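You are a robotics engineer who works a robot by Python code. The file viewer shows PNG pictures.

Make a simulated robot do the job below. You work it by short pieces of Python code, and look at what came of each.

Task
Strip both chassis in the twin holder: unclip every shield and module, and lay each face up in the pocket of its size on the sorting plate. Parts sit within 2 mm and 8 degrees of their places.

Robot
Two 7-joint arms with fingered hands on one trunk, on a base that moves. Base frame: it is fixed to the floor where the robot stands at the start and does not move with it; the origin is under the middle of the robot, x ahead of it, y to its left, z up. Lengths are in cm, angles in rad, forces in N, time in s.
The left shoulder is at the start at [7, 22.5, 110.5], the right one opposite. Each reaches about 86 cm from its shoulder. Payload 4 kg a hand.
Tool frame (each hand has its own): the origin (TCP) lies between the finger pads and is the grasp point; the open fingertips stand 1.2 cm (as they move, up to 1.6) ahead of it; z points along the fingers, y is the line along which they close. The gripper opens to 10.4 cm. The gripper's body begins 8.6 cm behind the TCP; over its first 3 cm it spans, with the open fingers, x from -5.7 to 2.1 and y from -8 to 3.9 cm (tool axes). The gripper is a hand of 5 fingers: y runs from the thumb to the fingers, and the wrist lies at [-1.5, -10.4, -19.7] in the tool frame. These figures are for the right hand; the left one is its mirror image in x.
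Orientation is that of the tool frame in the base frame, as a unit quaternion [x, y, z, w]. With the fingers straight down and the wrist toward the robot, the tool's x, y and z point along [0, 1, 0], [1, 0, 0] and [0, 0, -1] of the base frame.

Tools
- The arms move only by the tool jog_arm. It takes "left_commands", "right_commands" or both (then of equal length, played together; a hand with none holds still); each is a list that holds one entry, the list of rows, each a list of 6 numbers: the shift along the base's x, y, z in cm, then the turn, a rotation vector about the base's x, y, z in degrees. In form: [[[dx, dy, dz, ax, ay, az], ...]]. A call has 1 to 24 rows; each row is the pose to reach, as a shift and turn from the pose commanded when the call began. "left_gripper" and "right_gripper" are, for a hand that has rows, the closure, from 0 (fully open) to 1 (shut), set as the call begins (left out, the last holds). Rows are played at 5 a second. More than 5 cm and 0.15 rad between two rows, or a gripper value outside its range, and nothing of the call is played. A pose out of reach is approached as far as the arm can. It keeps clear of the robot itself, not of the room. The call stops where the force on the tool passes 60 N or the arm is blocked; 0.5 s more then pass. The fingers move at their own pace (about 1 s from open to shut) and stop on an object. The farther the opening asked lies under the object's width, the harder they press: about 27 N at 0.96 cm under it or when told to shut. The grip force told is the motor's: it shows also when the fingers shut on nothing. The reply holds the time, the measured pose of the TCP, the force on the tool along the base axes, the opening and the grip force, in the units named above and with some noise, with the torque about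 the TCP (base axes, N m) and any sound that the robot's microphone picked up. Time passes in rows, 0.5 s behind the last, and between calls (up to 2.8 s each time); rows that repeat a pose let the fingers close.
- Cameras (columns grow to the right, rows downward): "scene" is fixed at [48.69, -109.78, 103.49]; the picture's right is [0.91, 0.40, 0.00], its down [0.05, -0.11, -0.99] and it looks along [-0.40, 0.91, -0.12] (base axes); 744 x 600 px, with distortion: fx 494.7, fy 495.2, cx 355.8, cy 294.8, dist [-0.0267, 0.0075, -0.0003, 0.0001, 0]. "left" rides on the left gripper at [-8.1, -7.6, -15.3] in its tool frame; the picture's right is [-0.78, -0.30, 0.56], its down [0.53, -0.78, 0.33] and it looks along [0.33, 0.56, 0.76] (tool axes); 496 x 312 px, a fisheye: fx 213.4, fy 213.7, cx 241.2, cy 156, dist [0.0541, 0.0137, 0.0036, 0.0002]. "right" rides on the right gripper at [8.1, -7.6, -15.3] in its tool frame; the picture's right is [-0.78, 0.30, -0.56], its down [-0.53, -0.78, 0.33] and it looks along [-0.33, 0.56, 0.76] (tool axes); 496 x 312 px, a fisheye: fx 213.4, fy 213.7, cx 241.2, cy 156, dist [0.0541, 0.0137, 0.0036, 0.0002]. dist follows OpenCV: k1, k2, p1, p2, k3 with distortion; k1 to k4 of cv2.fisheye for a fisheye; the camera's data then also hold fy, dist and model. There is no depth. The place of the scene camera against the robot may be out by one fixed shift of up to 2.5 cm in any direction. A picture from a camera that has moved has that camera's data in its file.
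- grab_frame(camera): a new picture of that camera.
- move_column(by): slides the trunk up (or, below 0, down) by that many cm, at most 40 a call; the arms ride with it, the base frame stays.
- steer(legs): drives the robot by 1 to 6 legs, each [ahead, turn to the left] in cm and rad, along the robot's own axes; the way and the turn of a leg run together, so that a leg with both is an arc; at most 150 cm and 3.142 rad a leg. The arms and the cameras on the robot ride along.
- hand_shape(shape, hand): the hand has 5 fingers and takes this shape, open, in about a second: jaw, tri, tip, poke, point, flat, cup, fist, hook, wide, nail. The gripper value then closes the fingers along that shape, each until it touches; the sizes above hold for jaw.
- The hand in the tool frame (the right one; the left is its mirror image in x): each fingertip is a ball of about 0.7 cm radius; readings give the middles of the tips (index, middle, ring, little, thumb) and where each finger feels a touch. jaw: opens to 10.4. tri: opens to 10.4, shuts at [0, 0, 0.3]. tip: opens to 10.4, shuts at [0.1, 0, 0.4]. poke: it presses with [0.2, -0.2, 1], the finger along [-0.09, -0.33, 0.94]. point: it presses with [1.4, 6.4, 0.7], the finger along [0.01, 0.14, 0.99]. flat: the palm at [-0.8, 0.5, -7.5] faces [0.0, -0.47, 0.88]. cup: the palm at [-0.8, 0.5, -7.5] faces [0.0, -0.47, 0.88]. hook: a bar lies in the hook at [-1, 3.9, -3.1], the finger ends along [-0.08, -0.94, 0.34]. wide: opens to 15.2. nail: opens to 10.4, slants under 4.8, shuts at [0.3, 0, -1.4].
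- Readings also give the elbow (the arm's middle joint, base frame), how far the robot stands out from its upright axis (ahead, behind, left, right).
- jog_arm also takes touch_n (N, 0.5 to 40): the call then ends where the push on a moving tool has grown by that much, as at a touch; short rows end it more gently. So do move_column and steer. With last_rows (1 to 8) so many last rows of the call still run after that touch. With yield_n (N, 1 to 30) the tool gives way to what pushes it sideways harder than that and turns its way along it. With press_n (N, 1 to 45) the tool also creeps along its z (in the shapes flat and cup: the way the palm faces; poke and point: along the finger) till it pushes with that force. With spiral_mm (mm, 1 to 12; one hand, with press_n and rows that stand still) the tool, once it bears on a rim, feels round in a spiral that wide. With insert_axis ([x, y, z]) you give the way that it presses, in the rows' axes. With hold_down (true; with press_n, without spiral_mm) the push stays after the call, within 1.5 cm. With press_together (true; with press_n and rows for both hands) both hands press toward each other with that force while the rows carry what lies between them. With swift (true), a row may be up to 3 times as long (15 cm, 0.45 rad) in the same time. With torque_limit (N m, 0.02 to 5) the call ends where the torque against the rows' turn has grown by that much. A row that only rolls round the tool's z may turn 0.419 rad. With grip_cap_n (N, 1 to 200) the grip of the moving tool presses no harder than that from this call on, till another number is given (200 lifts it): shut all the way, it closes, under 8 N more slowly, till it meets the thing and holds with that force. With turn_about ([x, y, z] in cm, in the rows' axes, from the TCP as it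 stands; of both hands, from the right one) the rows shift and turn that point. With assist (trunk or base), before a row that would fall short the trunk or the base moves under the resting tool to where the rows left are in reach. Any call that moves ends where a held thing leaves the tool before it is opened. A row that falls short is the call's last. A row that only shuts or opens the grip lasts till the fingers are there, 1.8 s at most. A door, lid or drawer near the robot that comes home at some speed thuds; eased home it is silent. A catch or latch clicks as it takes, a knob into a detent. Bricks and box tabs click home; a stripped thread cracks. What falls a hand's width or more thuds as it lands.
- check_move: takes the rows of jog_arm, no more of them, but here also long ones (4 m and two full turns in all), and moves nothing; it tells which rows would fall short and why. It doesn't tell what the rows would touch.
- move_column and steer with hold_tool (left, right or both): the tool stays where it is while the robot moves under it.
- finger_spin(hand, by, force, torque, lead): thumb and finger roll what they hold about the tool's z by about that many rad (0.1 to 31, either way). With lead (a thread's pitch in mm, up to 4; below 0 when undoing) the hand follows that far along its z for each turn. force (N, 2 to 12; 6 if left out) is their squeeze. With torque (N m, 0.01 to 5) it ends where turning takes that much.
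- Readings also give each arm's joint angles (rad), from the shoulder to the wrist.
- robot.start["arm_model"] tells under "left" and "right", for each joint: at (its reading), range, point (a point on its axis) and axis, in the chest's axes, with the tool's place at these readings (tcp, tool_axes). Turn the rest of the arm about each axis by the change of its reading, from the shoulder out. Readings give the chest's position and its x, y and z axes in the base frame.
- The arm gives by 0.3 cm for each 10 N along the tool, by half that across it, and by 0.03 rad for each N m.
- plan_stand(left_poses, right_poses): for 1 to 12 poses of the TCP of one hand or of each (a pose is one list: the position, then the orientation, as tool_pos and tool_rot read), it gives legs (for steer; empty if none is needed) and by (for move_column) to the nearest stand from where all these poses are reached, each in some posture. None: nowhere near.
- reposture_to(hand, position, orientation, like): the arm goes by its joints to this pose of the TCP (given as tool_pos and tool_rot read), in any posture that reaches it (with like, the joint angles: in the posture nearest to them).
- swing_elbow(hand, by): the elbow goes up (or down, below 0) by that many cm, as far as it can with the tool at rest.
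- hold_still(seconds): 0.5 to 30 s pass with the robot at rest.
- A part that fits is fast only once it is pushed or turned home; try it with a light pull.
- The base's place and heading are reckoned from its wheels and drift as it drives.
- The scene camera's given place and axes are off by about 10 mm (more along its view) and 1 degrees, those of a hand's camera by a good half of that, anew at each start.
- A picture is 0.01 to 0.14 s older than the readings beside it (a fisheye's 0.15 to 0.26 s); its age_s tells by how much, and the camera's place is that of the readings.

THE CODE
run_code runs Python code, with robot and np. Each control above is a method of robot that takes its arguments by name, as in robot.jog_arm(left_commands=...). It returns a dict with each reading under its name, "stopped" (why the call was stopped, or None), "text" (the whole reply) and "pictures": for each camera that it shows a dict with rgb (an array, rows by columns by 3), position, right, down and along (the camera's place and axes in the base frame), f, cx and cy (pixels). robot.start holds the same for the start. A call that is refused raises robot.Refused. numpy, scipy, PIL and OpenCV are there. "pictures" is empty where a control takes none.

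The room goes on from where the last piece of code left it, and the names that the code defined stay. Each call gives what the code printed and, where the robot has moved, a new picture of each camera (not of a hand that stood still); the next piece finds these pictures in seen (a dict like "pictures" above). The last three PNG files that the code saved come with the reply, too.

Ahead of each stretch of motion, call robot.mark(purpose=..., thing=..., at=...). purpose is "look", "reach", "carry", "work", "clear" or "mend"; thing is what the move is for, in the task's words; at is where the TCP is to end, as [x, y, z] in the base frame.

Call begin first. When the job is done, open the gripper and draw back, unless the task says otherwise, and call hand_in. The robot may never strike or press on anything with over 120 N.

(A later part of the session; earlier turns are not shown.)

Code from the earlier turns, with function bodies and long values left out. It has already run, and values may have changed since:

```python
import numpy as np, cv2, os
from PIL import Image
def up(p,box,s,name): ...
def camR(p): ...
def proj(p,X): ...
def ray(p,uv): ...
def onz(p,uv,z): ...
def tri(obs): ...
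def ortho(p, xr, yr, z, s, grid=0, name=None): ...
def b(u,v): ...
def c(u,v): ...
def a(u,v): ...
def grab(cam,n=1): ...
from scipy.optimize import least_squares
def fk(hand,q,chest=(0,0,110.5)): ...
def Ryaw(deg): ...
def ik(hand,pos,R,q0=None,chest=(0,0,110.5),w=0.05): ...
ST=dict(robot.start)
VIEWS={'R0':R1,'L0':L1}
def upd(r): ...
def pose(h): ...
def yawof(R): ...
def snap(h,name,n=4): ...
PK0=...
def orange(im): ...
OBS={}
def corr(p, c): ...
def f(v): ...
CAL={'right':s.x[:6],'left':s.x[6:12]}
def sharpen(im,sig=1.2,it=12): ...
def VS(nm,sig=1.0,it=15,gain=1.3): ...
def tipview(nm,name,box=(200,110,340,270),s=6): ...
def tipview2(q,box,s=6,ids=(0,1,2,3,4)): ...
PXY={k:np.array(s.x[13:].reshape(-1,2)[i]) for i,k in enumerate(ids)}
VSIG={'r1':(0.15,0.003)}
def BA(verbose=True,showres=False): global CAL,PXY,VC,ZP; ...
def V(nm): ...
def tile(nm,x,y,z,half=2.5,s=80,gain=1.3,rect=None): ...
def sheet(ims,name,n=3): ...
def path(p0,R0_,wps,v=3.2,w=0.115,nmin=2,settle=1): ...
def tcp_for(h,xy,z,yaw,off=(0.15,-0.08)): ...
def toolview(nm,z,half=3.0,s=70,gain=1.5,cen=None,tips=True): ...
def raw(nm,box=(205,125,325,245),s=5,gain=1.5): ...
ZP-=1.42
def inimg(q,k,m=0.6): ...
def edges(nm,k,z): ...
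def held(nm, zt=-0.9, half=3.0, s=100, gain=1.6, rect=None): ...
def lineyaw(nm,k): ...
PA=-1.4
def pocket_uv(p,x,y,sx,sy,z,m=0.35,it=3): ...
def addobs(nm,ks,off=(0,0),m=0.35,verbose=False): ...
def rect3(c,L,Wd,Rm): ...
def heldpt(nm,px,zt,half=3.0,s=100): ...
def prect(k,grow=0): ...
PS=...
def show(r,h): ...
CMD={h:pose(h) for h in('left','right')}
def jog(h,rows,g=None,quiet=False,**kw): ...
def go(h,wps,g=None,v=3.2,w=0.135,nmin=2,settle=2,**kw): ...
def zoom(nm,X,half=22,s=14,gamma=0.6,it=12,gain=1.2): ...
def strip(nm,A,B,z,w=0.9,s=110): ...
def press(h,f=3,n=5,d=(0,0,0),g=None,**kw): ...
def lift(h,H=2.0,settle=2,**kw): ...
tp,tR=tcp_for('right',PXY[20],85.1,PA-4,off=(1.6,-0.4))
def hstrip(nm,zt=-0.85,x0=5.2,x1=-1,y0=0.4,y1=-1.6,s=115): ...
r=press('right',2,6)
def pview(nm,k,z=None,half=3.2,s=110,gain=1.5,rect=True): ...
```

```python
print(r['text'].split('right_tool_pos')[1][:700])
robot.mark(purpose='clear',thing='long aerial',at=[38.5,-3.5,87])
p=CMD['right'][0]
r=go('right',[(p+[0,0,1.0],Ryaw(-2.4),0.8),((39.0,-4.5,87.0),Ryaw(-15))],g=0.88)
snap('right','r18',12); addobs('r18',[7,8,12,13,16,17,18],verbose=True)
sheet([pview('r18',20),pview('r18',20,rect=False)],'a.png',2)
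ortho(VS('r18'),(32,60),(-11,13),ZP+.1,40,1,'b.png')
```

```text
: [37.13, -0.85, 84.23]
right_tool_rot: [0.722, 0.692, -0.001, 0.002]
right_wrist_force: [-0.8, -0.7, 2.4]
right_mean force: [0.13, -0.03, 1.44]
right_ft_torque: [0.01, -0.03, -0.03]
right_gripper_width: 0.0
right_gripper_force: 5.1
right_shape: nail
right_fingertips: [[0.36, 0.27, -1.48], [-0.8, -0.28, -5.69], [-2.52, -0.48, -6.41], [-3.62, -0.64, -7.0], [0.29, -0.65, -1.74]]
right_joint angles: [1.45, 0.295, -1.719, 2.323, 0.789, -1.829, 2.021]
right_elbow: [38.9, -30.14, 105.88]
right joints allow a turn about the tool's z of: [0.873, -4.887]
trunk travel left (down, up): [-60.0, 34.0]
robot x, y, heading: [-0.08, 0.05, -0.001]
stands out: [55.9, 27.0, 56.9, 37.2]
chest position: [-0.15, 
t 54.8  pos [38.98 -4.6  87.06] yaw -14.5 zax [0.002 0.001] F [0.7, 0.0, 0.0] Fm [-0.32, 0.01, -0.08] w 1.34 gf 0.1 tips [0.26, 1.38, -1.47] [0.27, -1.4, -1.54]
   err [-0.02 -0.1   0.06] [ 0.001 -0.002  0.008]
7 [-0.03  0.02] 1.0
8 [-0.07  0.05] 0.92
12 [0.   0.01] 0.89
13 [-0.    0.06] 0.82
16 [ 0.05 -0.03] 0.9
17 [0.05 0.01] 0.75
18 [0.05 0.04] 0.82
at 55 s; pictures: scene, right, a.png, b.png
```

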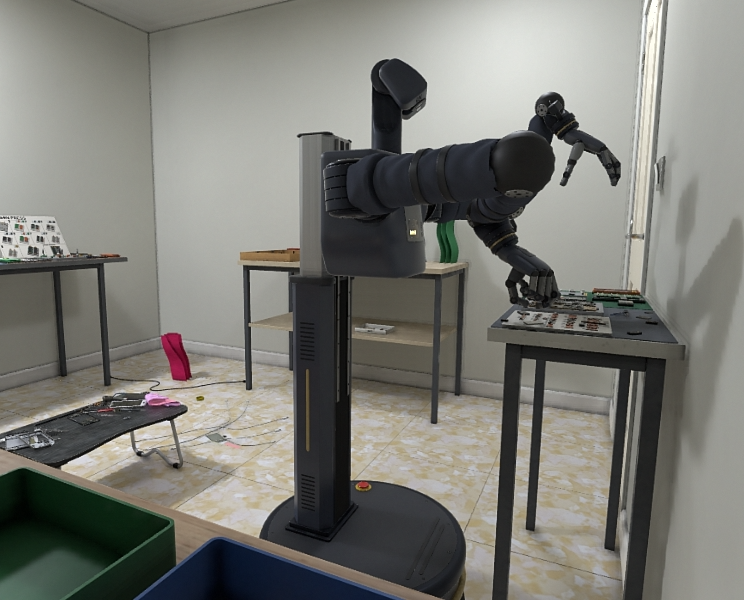

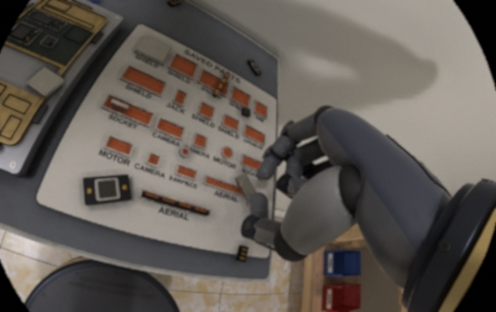

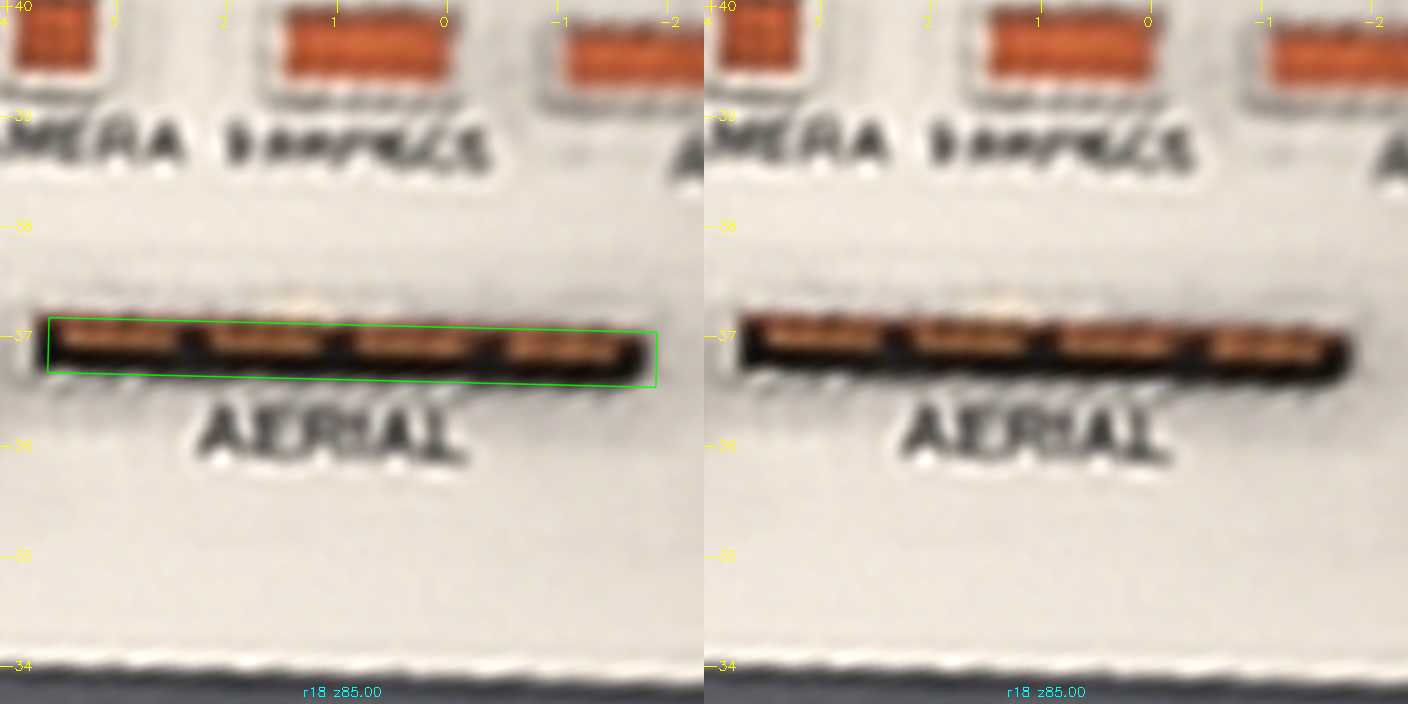

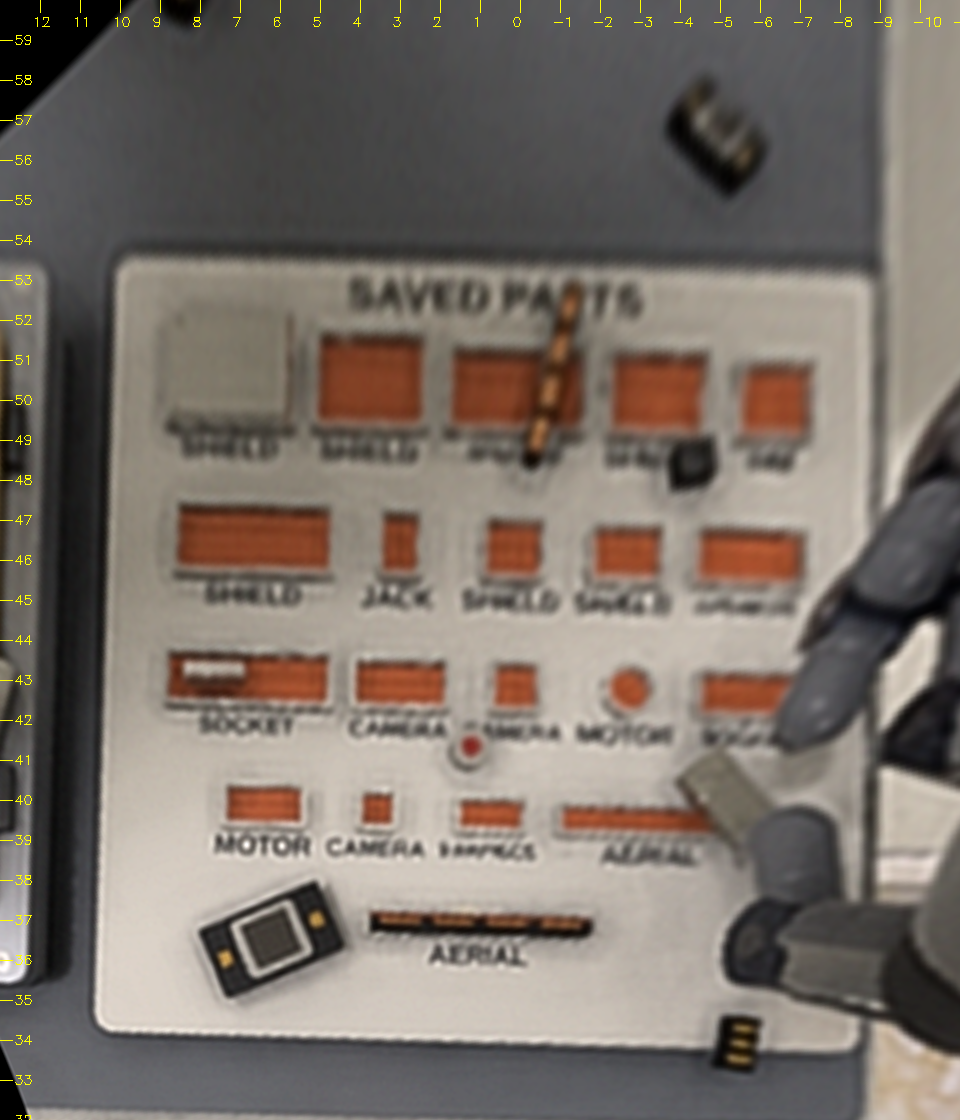

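```python
PXY.update({3:np.array([50.5,0.1]),5:np.array([50.2,-6.5]),10:np.array([46.2,-5.9]),19:np.array([39.47,-3.35])})
addobs('r18',[2,5,6,7,8,9,10,12,13,14,16,17,18]); addobs('r16',[2,6,7,8,9,12,13,14,16,17,18]); addobs('r17',[2,6,7,8,12,13,16,17,18])
for n in('r8','r9','r11','r7'): addobs(n,[8,9])
addobs('r9',[8,9,10]); addobs('r2',[1,7,8,9,12,13,14,15,16,17,18,20])
addobs('R0',[1,2,4,5,7,8,9,10,12,13,14,15,16,17,18,20])
for n in('r16','r17','r18','r2','r6','r7','r8','r9','r11'): VSIG[n]=(0.05,0.0012)
VSIG['r5']=(0.07,0.002)
BA()
# label templates
ZL=ZP-0.07
def lpos(k): return np.array([PXY[k][0]-PS[k][0]/2-0.68,PXY[k][1]])
LW={1:1.3,2:1.3,3:1.3,4:1.3,5:.7,6:1.3,7:.9,8:1.3,9:1.3,10:1.3,11:1.3,12:1.3,13:1.2,14:1.3,15:1.3,16:1.3,17:1.3,18:1.3,19:1.3,20:1.3}
def lpatch(q,c,w,m=0.0,s=30):
    im=ortho(q,(c[0]-.4-m,c[0]+.4+m+1e-6),(c[1]-w-m,c[1]+w+m+1e-6),ZL,s).astype(np.float32).mean(2); return np.log(im+5)
LAB={}
for k,nm in {1:'r11',2:'r18',5:'r18',6:'r9',7:'r9',8:'r2',9:'r2',10:'r2',11:'r18',12:'r18',14:'r2',15:'r2',16:'r18',17:'r18',18:'r2',19:'r2',20:'r2'}.items():
    if k==1: nm='r18'
    LAB[k]=(lpos(k),lpatch(V(nm),lpos(k),LW[k]))
LAB['T']=(np.array([53.05,2.6]),lpatch(V('r18'),np.array([53.05,2.6]),1.6)); LW['T']=1.6
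def lmatch(q,k,m=0.4,s=30):
    c,T=LAB[k]; w=LW[k]
    uv=proj(q,np.array([[c[0]+i*.5,c[1]+j*(w+.1),ZL] for i in(-1,1) for j in(-1,1)]))
    if not((uv[:,0].min()>1)and(uv[:,0].max()<494)and(uv[:,1].min()>1)and(uv[:,1].max()<310)and(np.hypot(uv[:,0]-248,uv[:,1]-156).max()<262)): return None
    I=lpatch(q,c,w,m); sc=cv2.matchTemplate(cv2.GaussianBlur(I,(0,0),1.5),cv2.GaussianBlur(T,(0,0),1.5),cv2.TM_CCOEFF_NORMED)
    i,j=np.unravel_index(sc.argmax(),sc.shape)
    if i in(0,sc.shape[0]-1) or j in(0,sc.shape[1]-1) or sc[i,j]<0.72: return None
    di=(sc[i+1,j]-sc[i-1,j])/(2*(2*sc[i,j]-sc[i+1,j]-sc[i-1,j])); dj=(sc[i,j+1]-sc[i,j-1])/(2*(2*sc[i,j]-sc[i,j+1]-sc[i,j-1]))
    d=np.array([m-(i+di)/s,m-(j+dj)/s]); return d,sc[i,j]
EMPTY=[2,5,6,7,8,9,10,12,13,14,15,16,17,18]
def reg(nm,verbose=True):
    VC.pop(nm,None); q=V(nm); X=[];U=[];info={}
    for k in LAB:
        m=lmatch(q,k)
        if m is not None: X.append(np.r_[LAB[k][0],ZL]); U.append(proj(q,np.r_[LAB[k][0]+m[0],ZL])); info['L%s'%k]=m[0].round(2).tolist()
    for k in EMPTY:
        if not inimg(q,k,0.3): continue
        try: uv,xy,fr=pocket_uv(q,*PXY[k],*PK0[k][2:],ZP,it=3)
        except Exception: continue
        ar=fr*PK0[k][2]*PK0[k][3]/(PS[k][0]*PS[k][1])
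        if np.isfinite(ar) and 0.8<ar<1.15 and np.abs(np.array(xy)-PXY[k]).max()<.35: X.append(np.r_[PXY[k],ZP]); U.append(uv); info[k]=(np.array(xy)-PXY[k]).round(2).tolist()
    if len(X)<2: print('reg: too few',info); return
    X=np.array(X);U=np.array(U); p=VIEWS[nm]; W=np.ones((len(X),1))
    def e(v): c=CAL[p['hand']].copy(); c[:6]+=v; return proj(corr(p,c),X)-U
    v=np.zeros(6)
    for it in range(4):
        v=least_squares(lambda v:np.r_[(e(v)*W/.25).ravel(),v[:3]/.08,v[3:]/.002],v).x; W=1/np.sqrt(1+(np.linalg.norm(e(v),axis=1,keepdims=True)/.4)**2)
    VC[nm]=v
    if verbose: print('reg',nm,'n',len(X),'shift',(p['tool'][1]@v[:3]).round(2),v[3:].round(4),'med px',np.median(np.linalg.norm(e(v),axis=1)).round(2),info if verbose>1 else '')
for n in('r12','r13','r15','r16','r17','r18','r9','r11'): reg(n,2 if n in('r15','r16') else 1)
sheet([tile(n,39.5,-5.7,ZP+.25,2.5,110,1.4,[(39.47,-5.68,3.65,1.3,40.8)]) for n in('r2','r18')],'a.png',2)
```

```text
R [ 0.2179 -0.2323  1.5496 -0.0018 -0.0113  0.0069 -0.0001] 
L [-0.2438  0.1604  1.3315  0.0033  0.0038 -0.0003  0.0001] 
ZP 84.86 rms px {'r1': 0.1, 'R0': 0.09, 'L0': 0.03, 'r2': 0.04, 'r3': 0.06, 'r5': 0.06, 'r6': 0.16, 'r7': 0.06, 'r8': 0.09, 'r9': 0.05, 'r11': 0.05, 'r16': 2.46, 'r17': 0.07, 'r18': 0.05}
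sd [0.043 0.037 0.01  0.002 0.001 0.002 0.001 0.224 0.289 0.184 0.004 0.005 0.005 0.001 0.039 0.032 0.038]
{1: [51.06, 7.27], 2: [50.77, 3.69], 4: [50.47, -3.64], 5: [50.29, -6.63], 6: [46.71, 6.66], 7: [46.58, 2.93], 8: [46.47, 0.04], 9: [46.36, -2.86], 10: [46.29, -5.98], 12: [43.01, 2.91], 13: [42.94, -0.03], 14: [42.88, -2.92], 15: [42.76, -6.06], 16: [39.91, 6.37], 17: [39.8, 3.48], 18: [39.68, 0.58], 20: [36.92, 0.79]}
{'r1': [0.04, 0.02, -0.26], 'R0': [-0.0, -0.0, 0.01], 'L0': [-0.0, 0.0, 0.0], 'r2': [-0.0, -0.06, -0.0], 'r3': [-0.0, -0.12, -0.15], 'r5': [-0.04, 0.11, 0.05], 'r6': [0.02, 0.02, 0.11], 'r7': [0.03, 0.02, 0.02], 'r8': [-0.0, -0.0, 0.01], 'r9': [0.01, 0.01, -0.01], 'r11': [0.02, 0.04, 0.02], 'r16': [-0.07, -0.06, -0.09], 'r17': [0.03, 0.02, 0.0], 'r18': [-0.01, -0.0, -0.1]}
reg r12 n 6 shift [-0.05 -0.03  0.02] [-0.      0.0005  0.0002] med px 0.45 
reg r13 n 7 shift [-0.01  0.02 -0.04] [-0.0007  0.0006 -0.0001] med px 0.45 
reg r15 n 12 shift [-0.02  0.03  0.03] [-0.0009  0.0012  0.0001] med px 0.34 {'L1': [-0.01, -0.02], 'L2': [0.01, -0.04], 'L6': [-0.0, -0.07], 'L7': [-0.01, -0.05], 'L11': [0.08, -0.01], 'L16': [0.08, -0.01], 'LT': [0.07, -0.03], 2: [0.02, -0.05], 6: [0.03, -0.03], 7: [0.02, -0.05], 16: [0.04, -0.04], 17: [0.03, -0.03]}
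reg r16 n 22 shift [-0.03 -0.08  0.08] [-0.0001 -0.001   0.0005] med px 0.17 {'L1': [-0.08, 0.1], 'L2': [-0.11, 0.11], 'L6': [-0.14, 0.07], 'L7': [-0.14, 0.12], 'L8': [-0.11, 0.19], 'L11': [-0.05, 0.11], 'L12': [-0.05, 0.14], 'L16': [-0.03, 0.11], 'L17': [-0.02, 0.14], 'L18': [-0.07, 0.16], 'L20': [-0.04, 0.14], 'LT': [-0.11, 0.13], 2: [-0.12, 0.12], 6: [-0.06, 0.1], 7: [-0.07, 0.12], 8: [-0.07, 0.16], 9: [-0.06, 0.19], 12: [-0.03, 0.13], 13: [-0.03, 0.15], 16: [-0.0, 0.09], 17: [0.0, 0.11], 18: [-0.02, 0.14]}
reg r17 n 21 shift [ 0.05  0.02 -0.  ] [ 0.0004  0.0005 -0.0004] med px 0.15 
reg r18 n 29 shift [ 0.01 -0.01  0.11] [-0.0003 -0.0005  0.0001] med px 0.12 
reg r9 n 14 shift [ 0.01 -0.    0.01] [ 0.0001 -0.0005 -0.0005] med px 0.18 
reg r11 n 13 shift [ 0.05 -0.02 -0.03] [-0.0006  0.0007 -0.0006] med px 0.11
at 55 s; pictures: a.png
```

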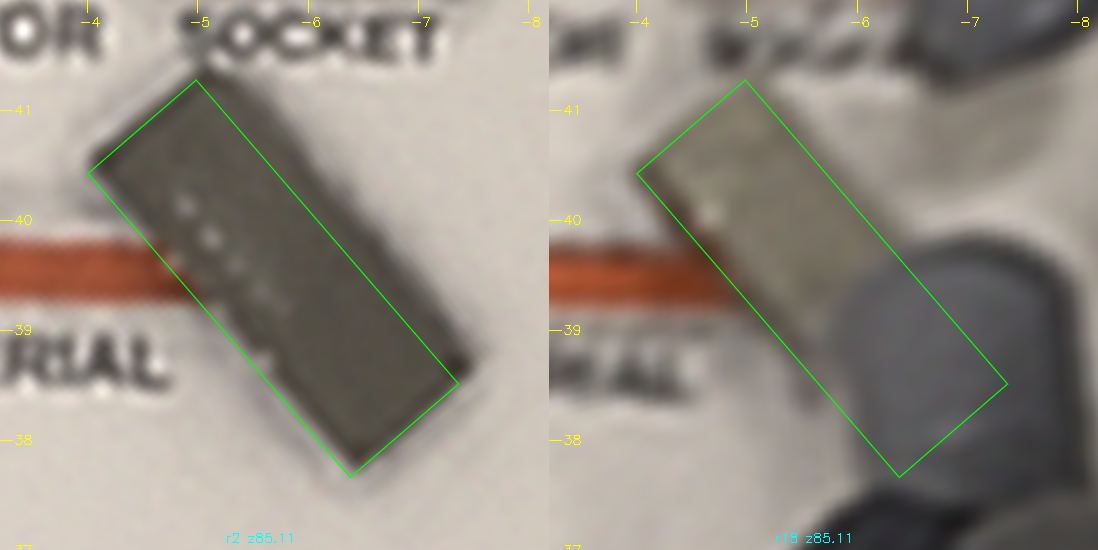

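```python
del OBS['r16']; 
def gfor(gap): return float(np.clip(0.84-((gap+1.2)-3.1)/12.2,0.56,0.93))
def approach(h,xy,yaw,zs,gap,thing,via=None,off=(0.15,-0.06),up_=1.0,f=3,n=5,purpose='reach',R=None):
    # zs: height of the surface that the nails are to stand on
    tp,tR=tcp_for(h,xy,zs-0.75+0.25,yaw,off=off)
    robot.mark(purpose=purpose,thing=thing,at=[float(x) for x in tp-[0,0,.25]])
    r=go(h,(via or [])+[(tp+[0,0,up_],tR),(tp,tR,0.7)],g=gfor(gap),settle=0)
    return r
def fix(h,target,k=0.7):
    d=np.array(target)[:2]-pose(h)[0][:2]; return (k*d[0],k*d[1],0)
tp,tR=tcp_for('right',(39.58,-5.75),84,-49.2,off=(0.15,-0.06))
print(ik('right',tp,tR,ST['right_joint angles']))
r=approach('right',(39.58,-5.75),-49.2,84.8,2.2,'long shield')
r=press('right',3,6,d=fix('right',tp,.5))
snap('right','r19',6); reg('r19')
sheet([held('r19',-.95,3,100,1.5),cv2.resize(raw('r19'),(600,600))],'a.png',2)
```

```text
(array([ 1.53549596,  0.24288568, -1.77337429,  2.12453743,  1.17648913, -2.00713   ,  2.71878448]), np.float64(0.00012236087132310277))
t 56.6  pos [39.59 -5.8  84.09] yaw -49.1 zax [0. 0.] F [0.1, -0.1, -0.6] Fm None w 1.93 gf 0.1 tips [0.28, 1.74, -1.35] [0.16, -1.59, -1.46]
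   err [ 0.08  0.09 -0.21] [-0.     0.     0.001]
t 58.2  pos [39.43 -5.89 84.08] yaw -49.0 zax [0.001 0.003] F [-0.3, -0.8, 3.0] Fm [0.06, 0.09, 2.36] w 1.96 gf 0.1 tips [0.28, 1.74, -1.35] [0.31, -1.71, -1.69]
   touch [[0.69, 1.35, -0.64], None, None, None, [0.39, -1.14, -0.88]] world [[40.84, -6.46, 84.72], [38.98, -4.78, 84.96]]
   err [-0.03  0.05  0.09] [ 0.003 -0.001  0.003]
reg r19 n 29 shift [ 0.08 -0.12  0.06] [-0.0011 -0.0009  0.002 ] med px 0.29
at 58 s; pictures: scene, right, a.png
```

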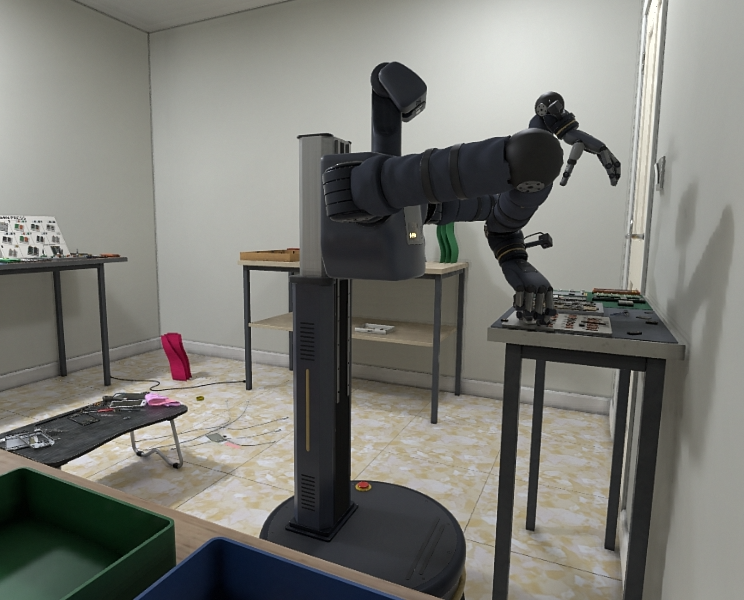

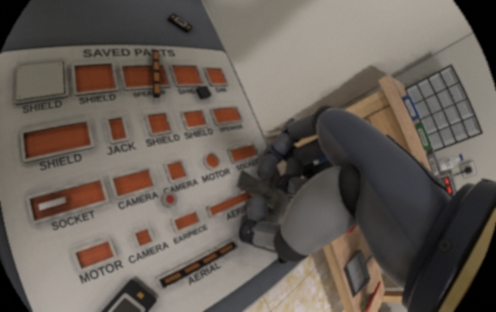

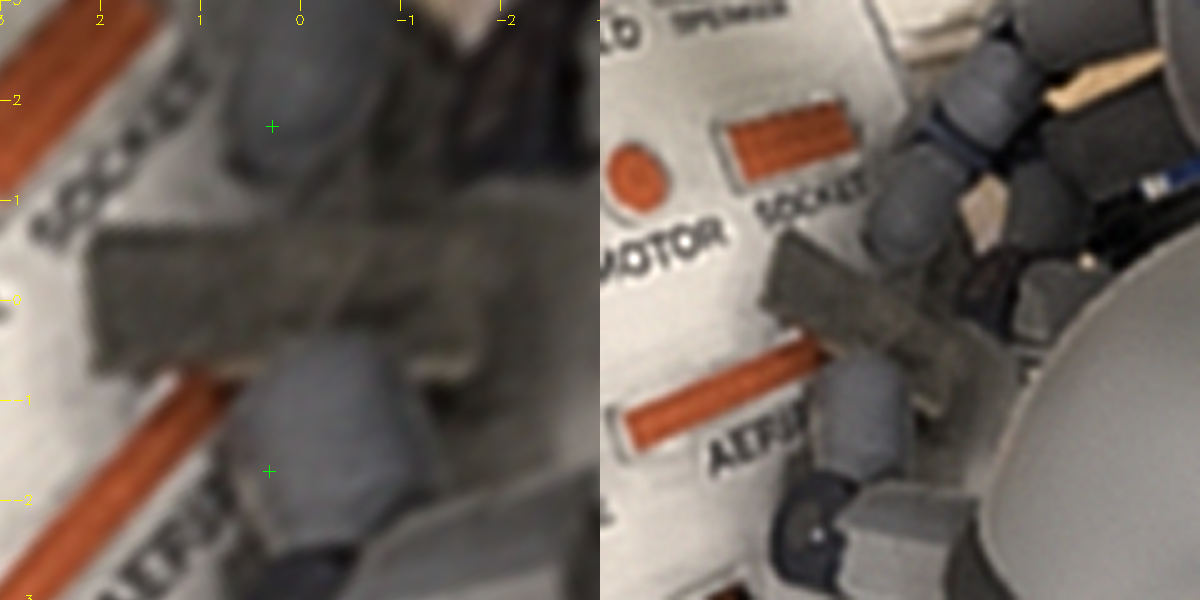

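```python
r=press('right',3,3,g=1.0,grip_cap_n=4)
robot.mark(purpose='carry',thing='long shield',at=[46.9,6.6,85])
r=lift('right',1.8)
snap('right','r20',8); reg('r20')
sheet([held('r20',-.95,3,100,1.5),cv2.resize(raw('r20'),(600,600))],'a.png',2)
ortho(VS('r19'),(33,60),(-11,13),ZP+.1,42,1,'b.png')
```

```text
t 59.3  pos [39.45 -5.94 84.09] yaw -49.0 zax [0.001 0.003] F [-0.6, 0.4, 4.1] Fm [-0.75, 0.81, 3.84] w 1.16 gf 4.1 tips [0.26, 1.28, -1.37] [0.31, -1.44, -1.62]
   touch [[0.04, 0.71, -0.94], None, None, None, [-0.01, -0.85, -0.88]] world [[39.94, -6.45, 85.03], [38.88, -5.31, 84.97]]
   err [-0.01  0.    0.09] [ 0.003 -0.001  0.003]
t 60.4  pos [39.46 -5.84 85.84] yaw -49.0 zax [-0.001  0.002] F [-0.6, -0.1, -0.3] Fm [-0.1, -0.16, -0.03] w 0.93 gf 4.0 tips [0.38, 1.18, -1.3] [0.33, -1.39, -1.52]
   touch [[-0.11, 0.55, -0.81], None, None, None, [0.0, -0.89, -0.66]] world [[39.74, -6.33, 86.65], [38.88, -5.17, 86.5]]
   err [-0.    0.1   0.04] [0.002 0.001 0.003]
reg r20 n 30 shift [ 0.02  0.05 -0.01] [-0.0005  0.0008  0.0021] med px 0.28
at 60 s; pictures: scene, right, a.png, b.png
```

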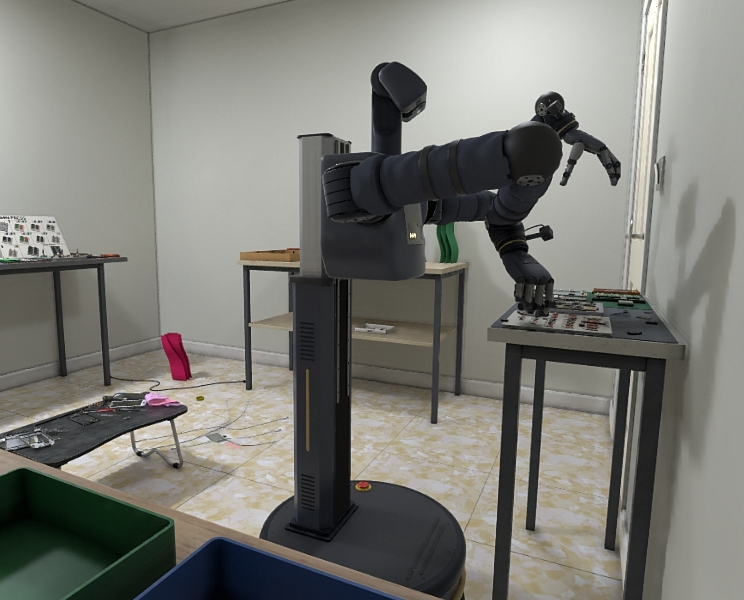

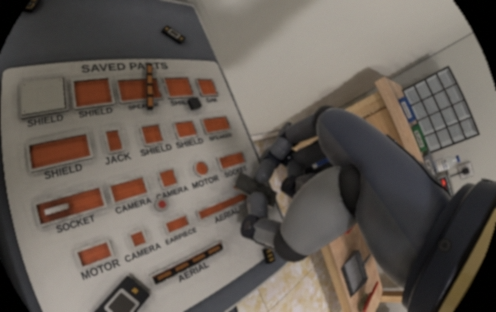

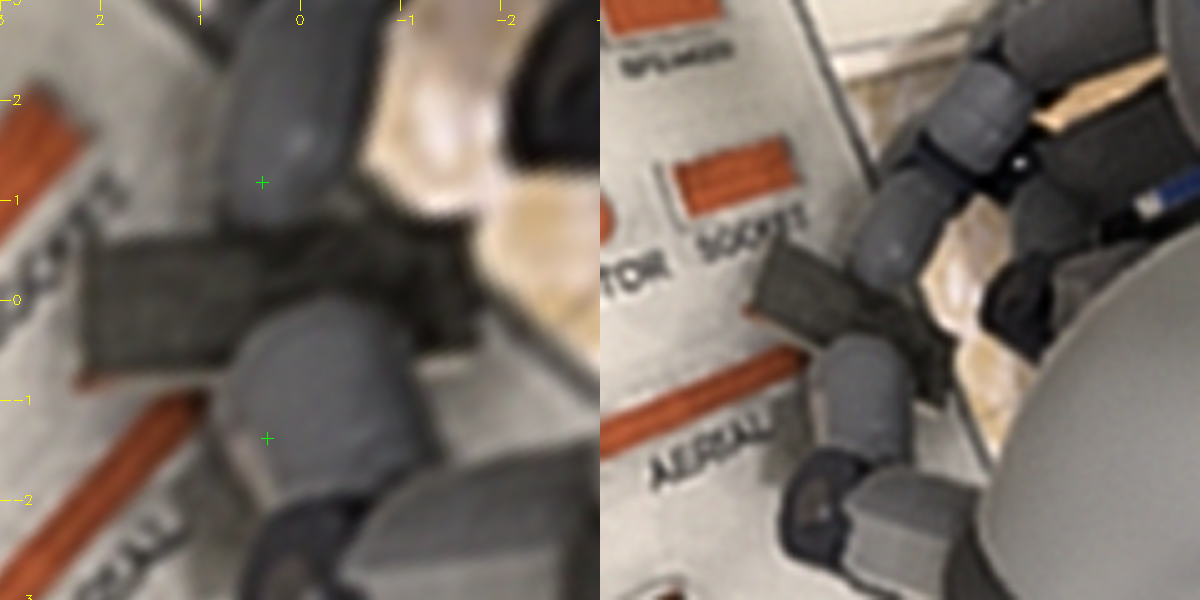

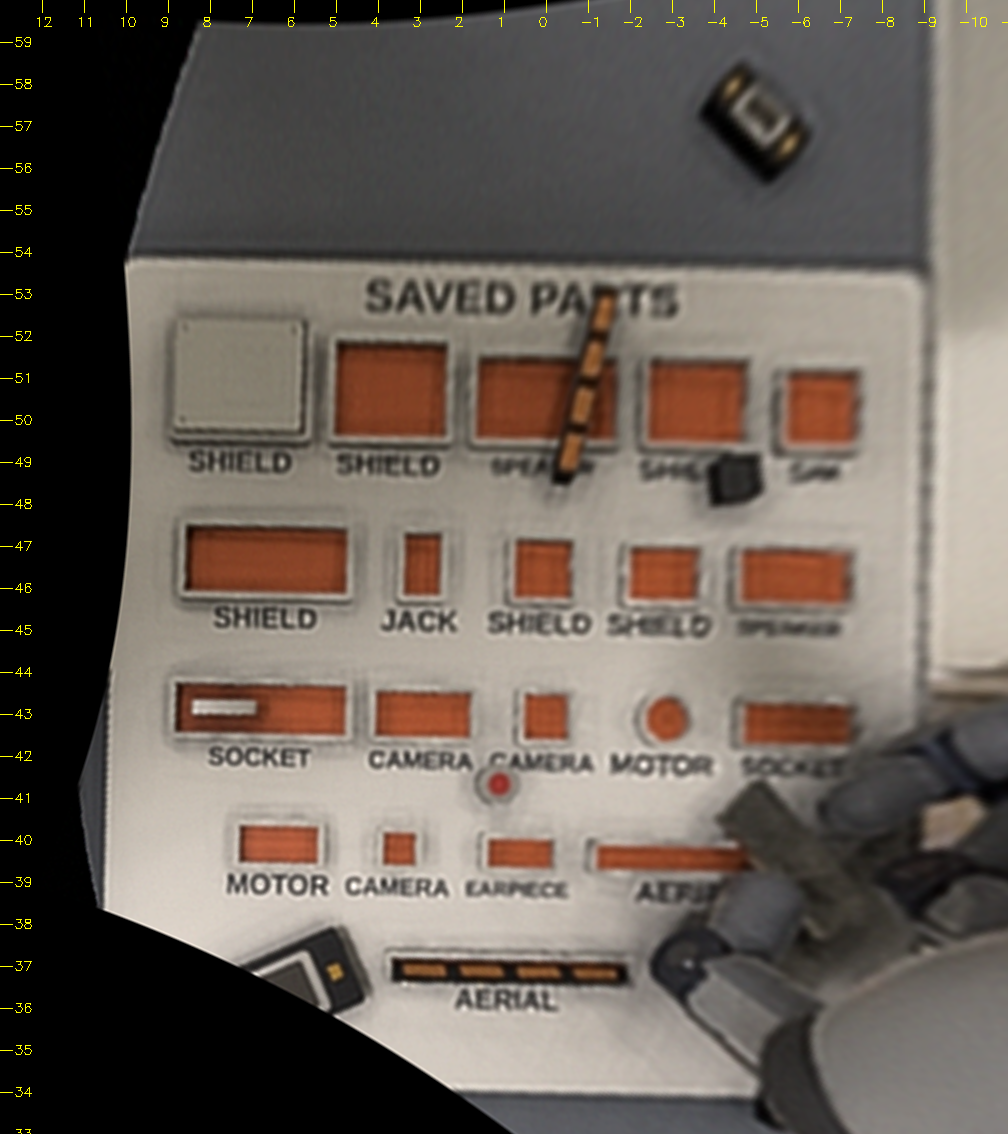

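```python
snap('right','r20',24); reg('r20',False)
def gtile(nm,x,y,z,half=1.5,s=130,gamma=0.65,gain=1.25,rect=None,it=20):
    q=V(nm); q['rgb']=(np.clip((sharpen(q['rgb'],1.0,it)/255.)**gamma*gain,0,1)*255).astype(np.uint8)
    im=ortho(q,(x-half,x+half+1e-6),(y-half,y+half+1e-6),z,s,1 if half>1.1 else .5); cv2.putText(im,'%s z%.2f'%(nm,z),(int(half*s)-50,int(2*half*s)-8),0,0.45,(0,255,255),1)
    for rc in (rect or []):
        cx,cy,L,Wd,a=rc; u=np.array([np.cos(np.radians(a)),np.sin(np.radians(a))]); v=np.array([-u[1],u[0]])
        pts=[np.array([cx,cy])+i*L/2*u+j*Wd/2*v for i,j in((1,1),(1,-1),(-1,-1),(-1,1))]
        cv2.polylines(im,[np.array([[(y+half-q[1])*s*16,(x+half-q[0])*s*16] for q in pts]).astype(np.int32)],True,(0,255,0),1,cv2.LINE_AA,4)
    return im
sheet([gtile(n,43.1,7.5,85.1) for n in('r20','r19','r5','r9')]+[gtile(n,48.6,-4.4,85.2) for n in('r20','r19','r2','r18')]+[gtile(n,41.3,1.15,85.1) for n in('r20','r19','r5','r17')],'a.png',4)
sheet([gtile(n,36.9,0.8,85.0,3.2,110,rect=[prect(20)] if n=='r20' else None) for n in('r20','r19')],'b.png',2)
```

```text
at 60 s; pictures: a.png, b.png
```

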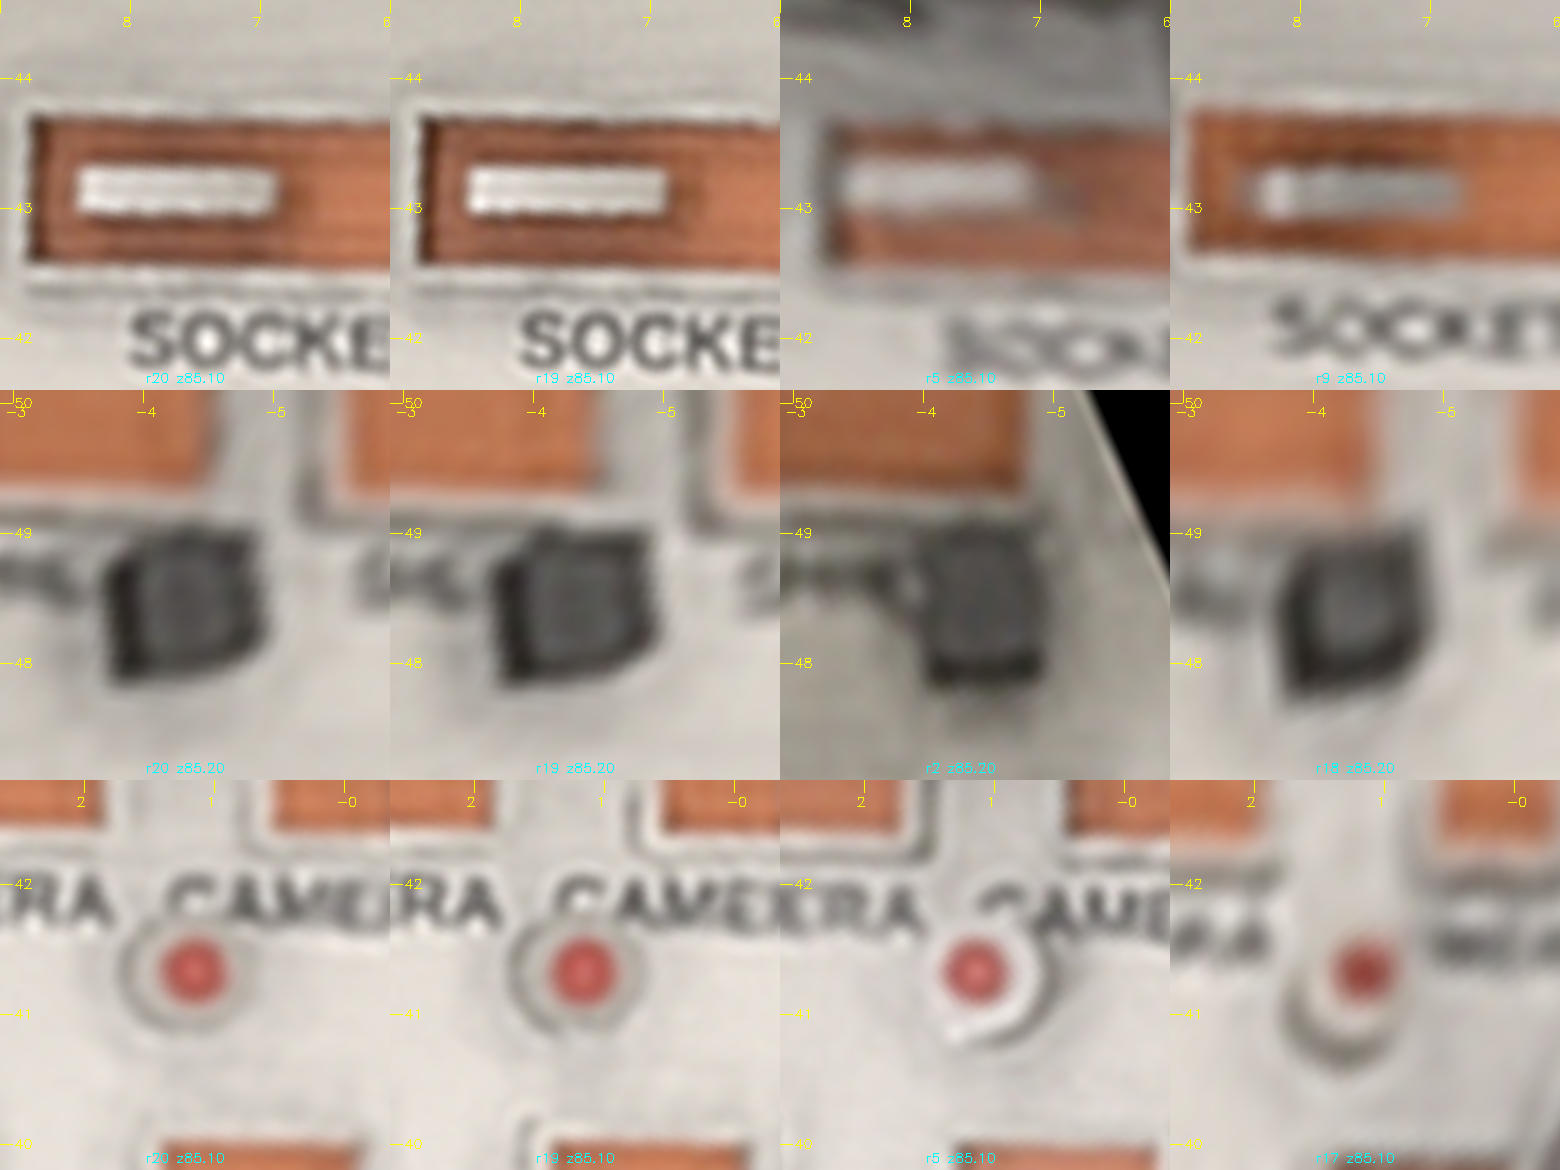

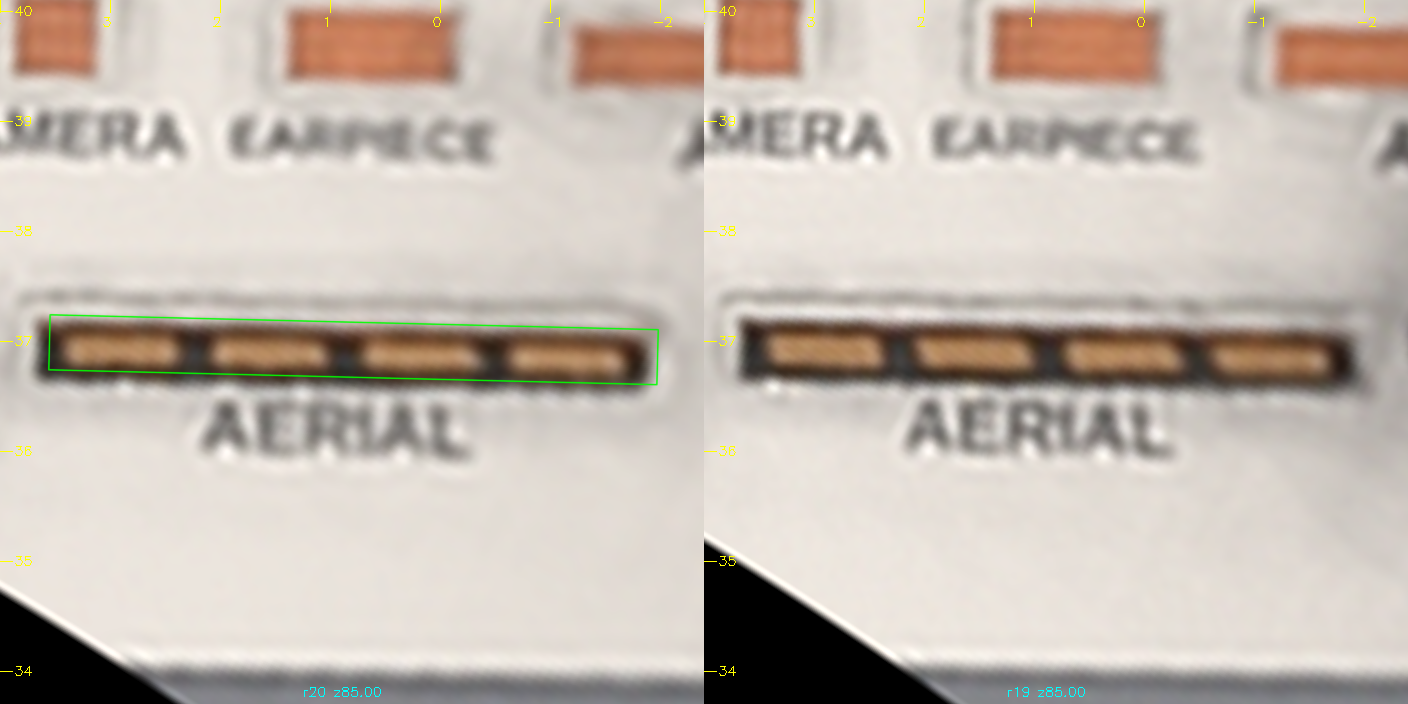

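```python
PS[6]=(1.42,3.8)
def carry(h,k,off,dyaw,zh,thing,via=None,base=0,up_=1.1):
    tp,tR=tcp_for(h,PXY[k],zh,PA+base-dyaw,off=off if h=='right' else (-off[0],off[1]))
    robot.mark(purpose='carry',thing=thing,at=[float(x) for x in tp-[0,0,.3]])
    return go(h,(via or [])+[(tp+[0,0,up_],tR),(tp,tR,0.7)]),tp
r,tp=carry('right',6,(0.22,-0.08),1.8,84.6,'long shield',via=[((41,-3,86.4),Ryaw(-38))]); print(tp)
snap('right','r21',12); 
EMPTY.remove(6); reg('r21')
def check(nm,k,zt=-1.0,half=2.6,s=130,**kw):
    z=VIEWS[nm]['tool'][0][2]-zt
    return gtile(nm,*PXY[k],z,half,s,rect=[prect(k)],**kw)
sheet([check('r21',6),gtile('r21',*PXY[6],VIEWS['r21']['tool'][0][2]+1,2.6,130)],'a.png',2)
```

```text
t 62.7  pos [46.82  6.63 84.49] yaw -2.9 zax [0.003 0.006] F [0.1, -0.1, 0.7] Fm [-0.29, -0.39, 0.14] w 0.93 gf 3.0 tips [0.38, 1.18, -1.3] [0.33, -1.39, -1.52]
   touch [[-0.12, 0.48, -0.78], None, None, None, [-0.12, -0.87, -0.63]] world [[47.29, 6.48, 85.27], [45.94, 6.55, 85.12]]
   err [ 0.04  0.2  -0.11] [ 0.006 -0.003  0.005]
[46.78228835  6.43157581 84.6       ]
reg r21 n 11 shift [-0.03 -0.04  0.03] [-0.0003 -0.0006  0.001 ] med px 0.28
at 63 s; pictures: scene, right, a.png
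```

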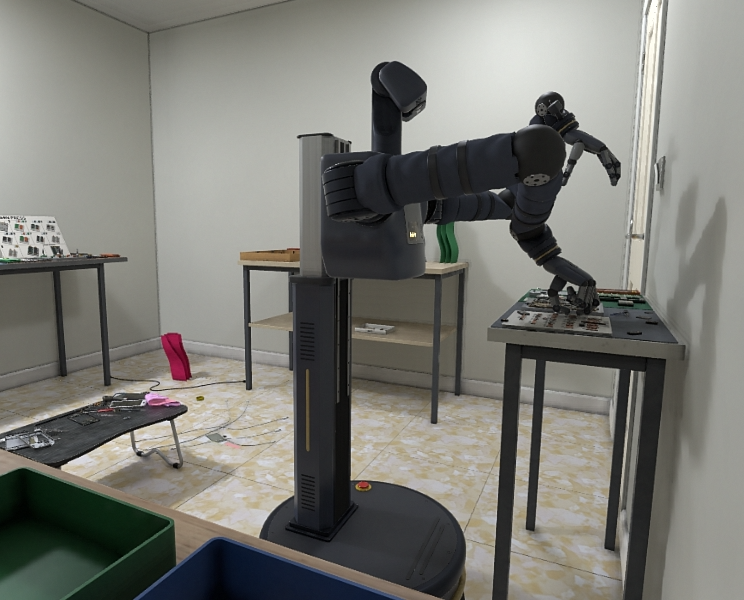

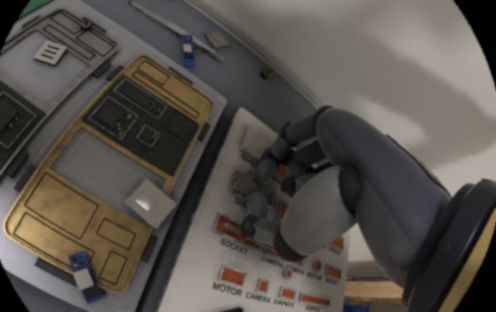

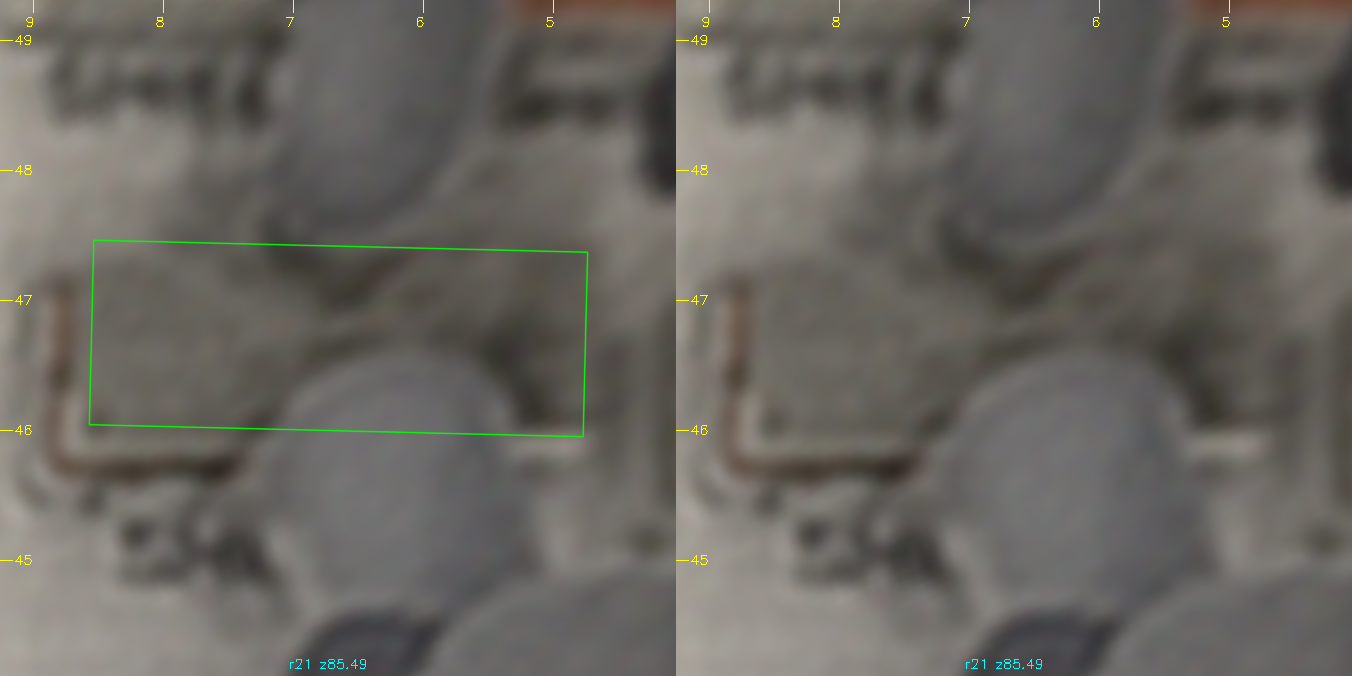

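```python
r=jog('right',[[.06,0,-.1,0,0,-.8]]*6,press_n=1.5)
snap('right','r22',8); reg('r22')
robot.mark(purpose='clear',thing='long shield',at=[46.9,6.6,84.3])
r=jog('right',[[0,0,0,0,0,0]]*2,g=gfor(2.0))
snap('right','r23',8); reg('r23')
sheet([gtile('r22',*PXY[6],85.1,2.6,130,rect=[prect(6)]),gtile('r23',*PXY[6],85.0,2.6,130)],'a.png',2)
```

```text
t 64.1  pos [46.95  6.43 84.31] yaw -3.5 zax [0.003 0.003] F [-0.6, -1.1, 2.3] Fm [-0.35, -0.23, 0.53] w 0.92 gf 3.9 tips [0.38, 1.18, -1.3] [0.33, -1.39, -1.52]
   touch [[0.16, 0.59, -0.68], None, None, None, [0.0, -0.94, -0.86]] world [[47.55, 6.55, 84.99], [46.01, 6.48, 85.17]]
   err [ 0.11 -0.    0.  ] [ 0.003 -0.003  0.009]
reg r22 n 10 shift [0.09 0.06 0.03] [-0.0019  0.0002  0.0016] med px 0.32 
t 65.3  pos [46.95  6.54 84.23] yaw -3.5 zax [0.001 0.001] F [0.1, -0.3, 0.5] Fm [0.01, -0.34, 1.59] w 1.8 gf 0.0 tips [0.35, 1.46, -1.33] [0.33, -1.88, -1.52]
   touch [None, None, None, None, [0.34, -3.84, -1.2]] world [[43.14, 7.11, 85.43]]
   err [ 0.11  0.11 -0.08] [ 0.001 -0.001  0.009]
reg r23 n 10 shift [-0.08 -0.08  0.  ] [0.0003 0.0002 0.001 ] med px 0.3
at 65 s; pictures: scene, right, a.png
```

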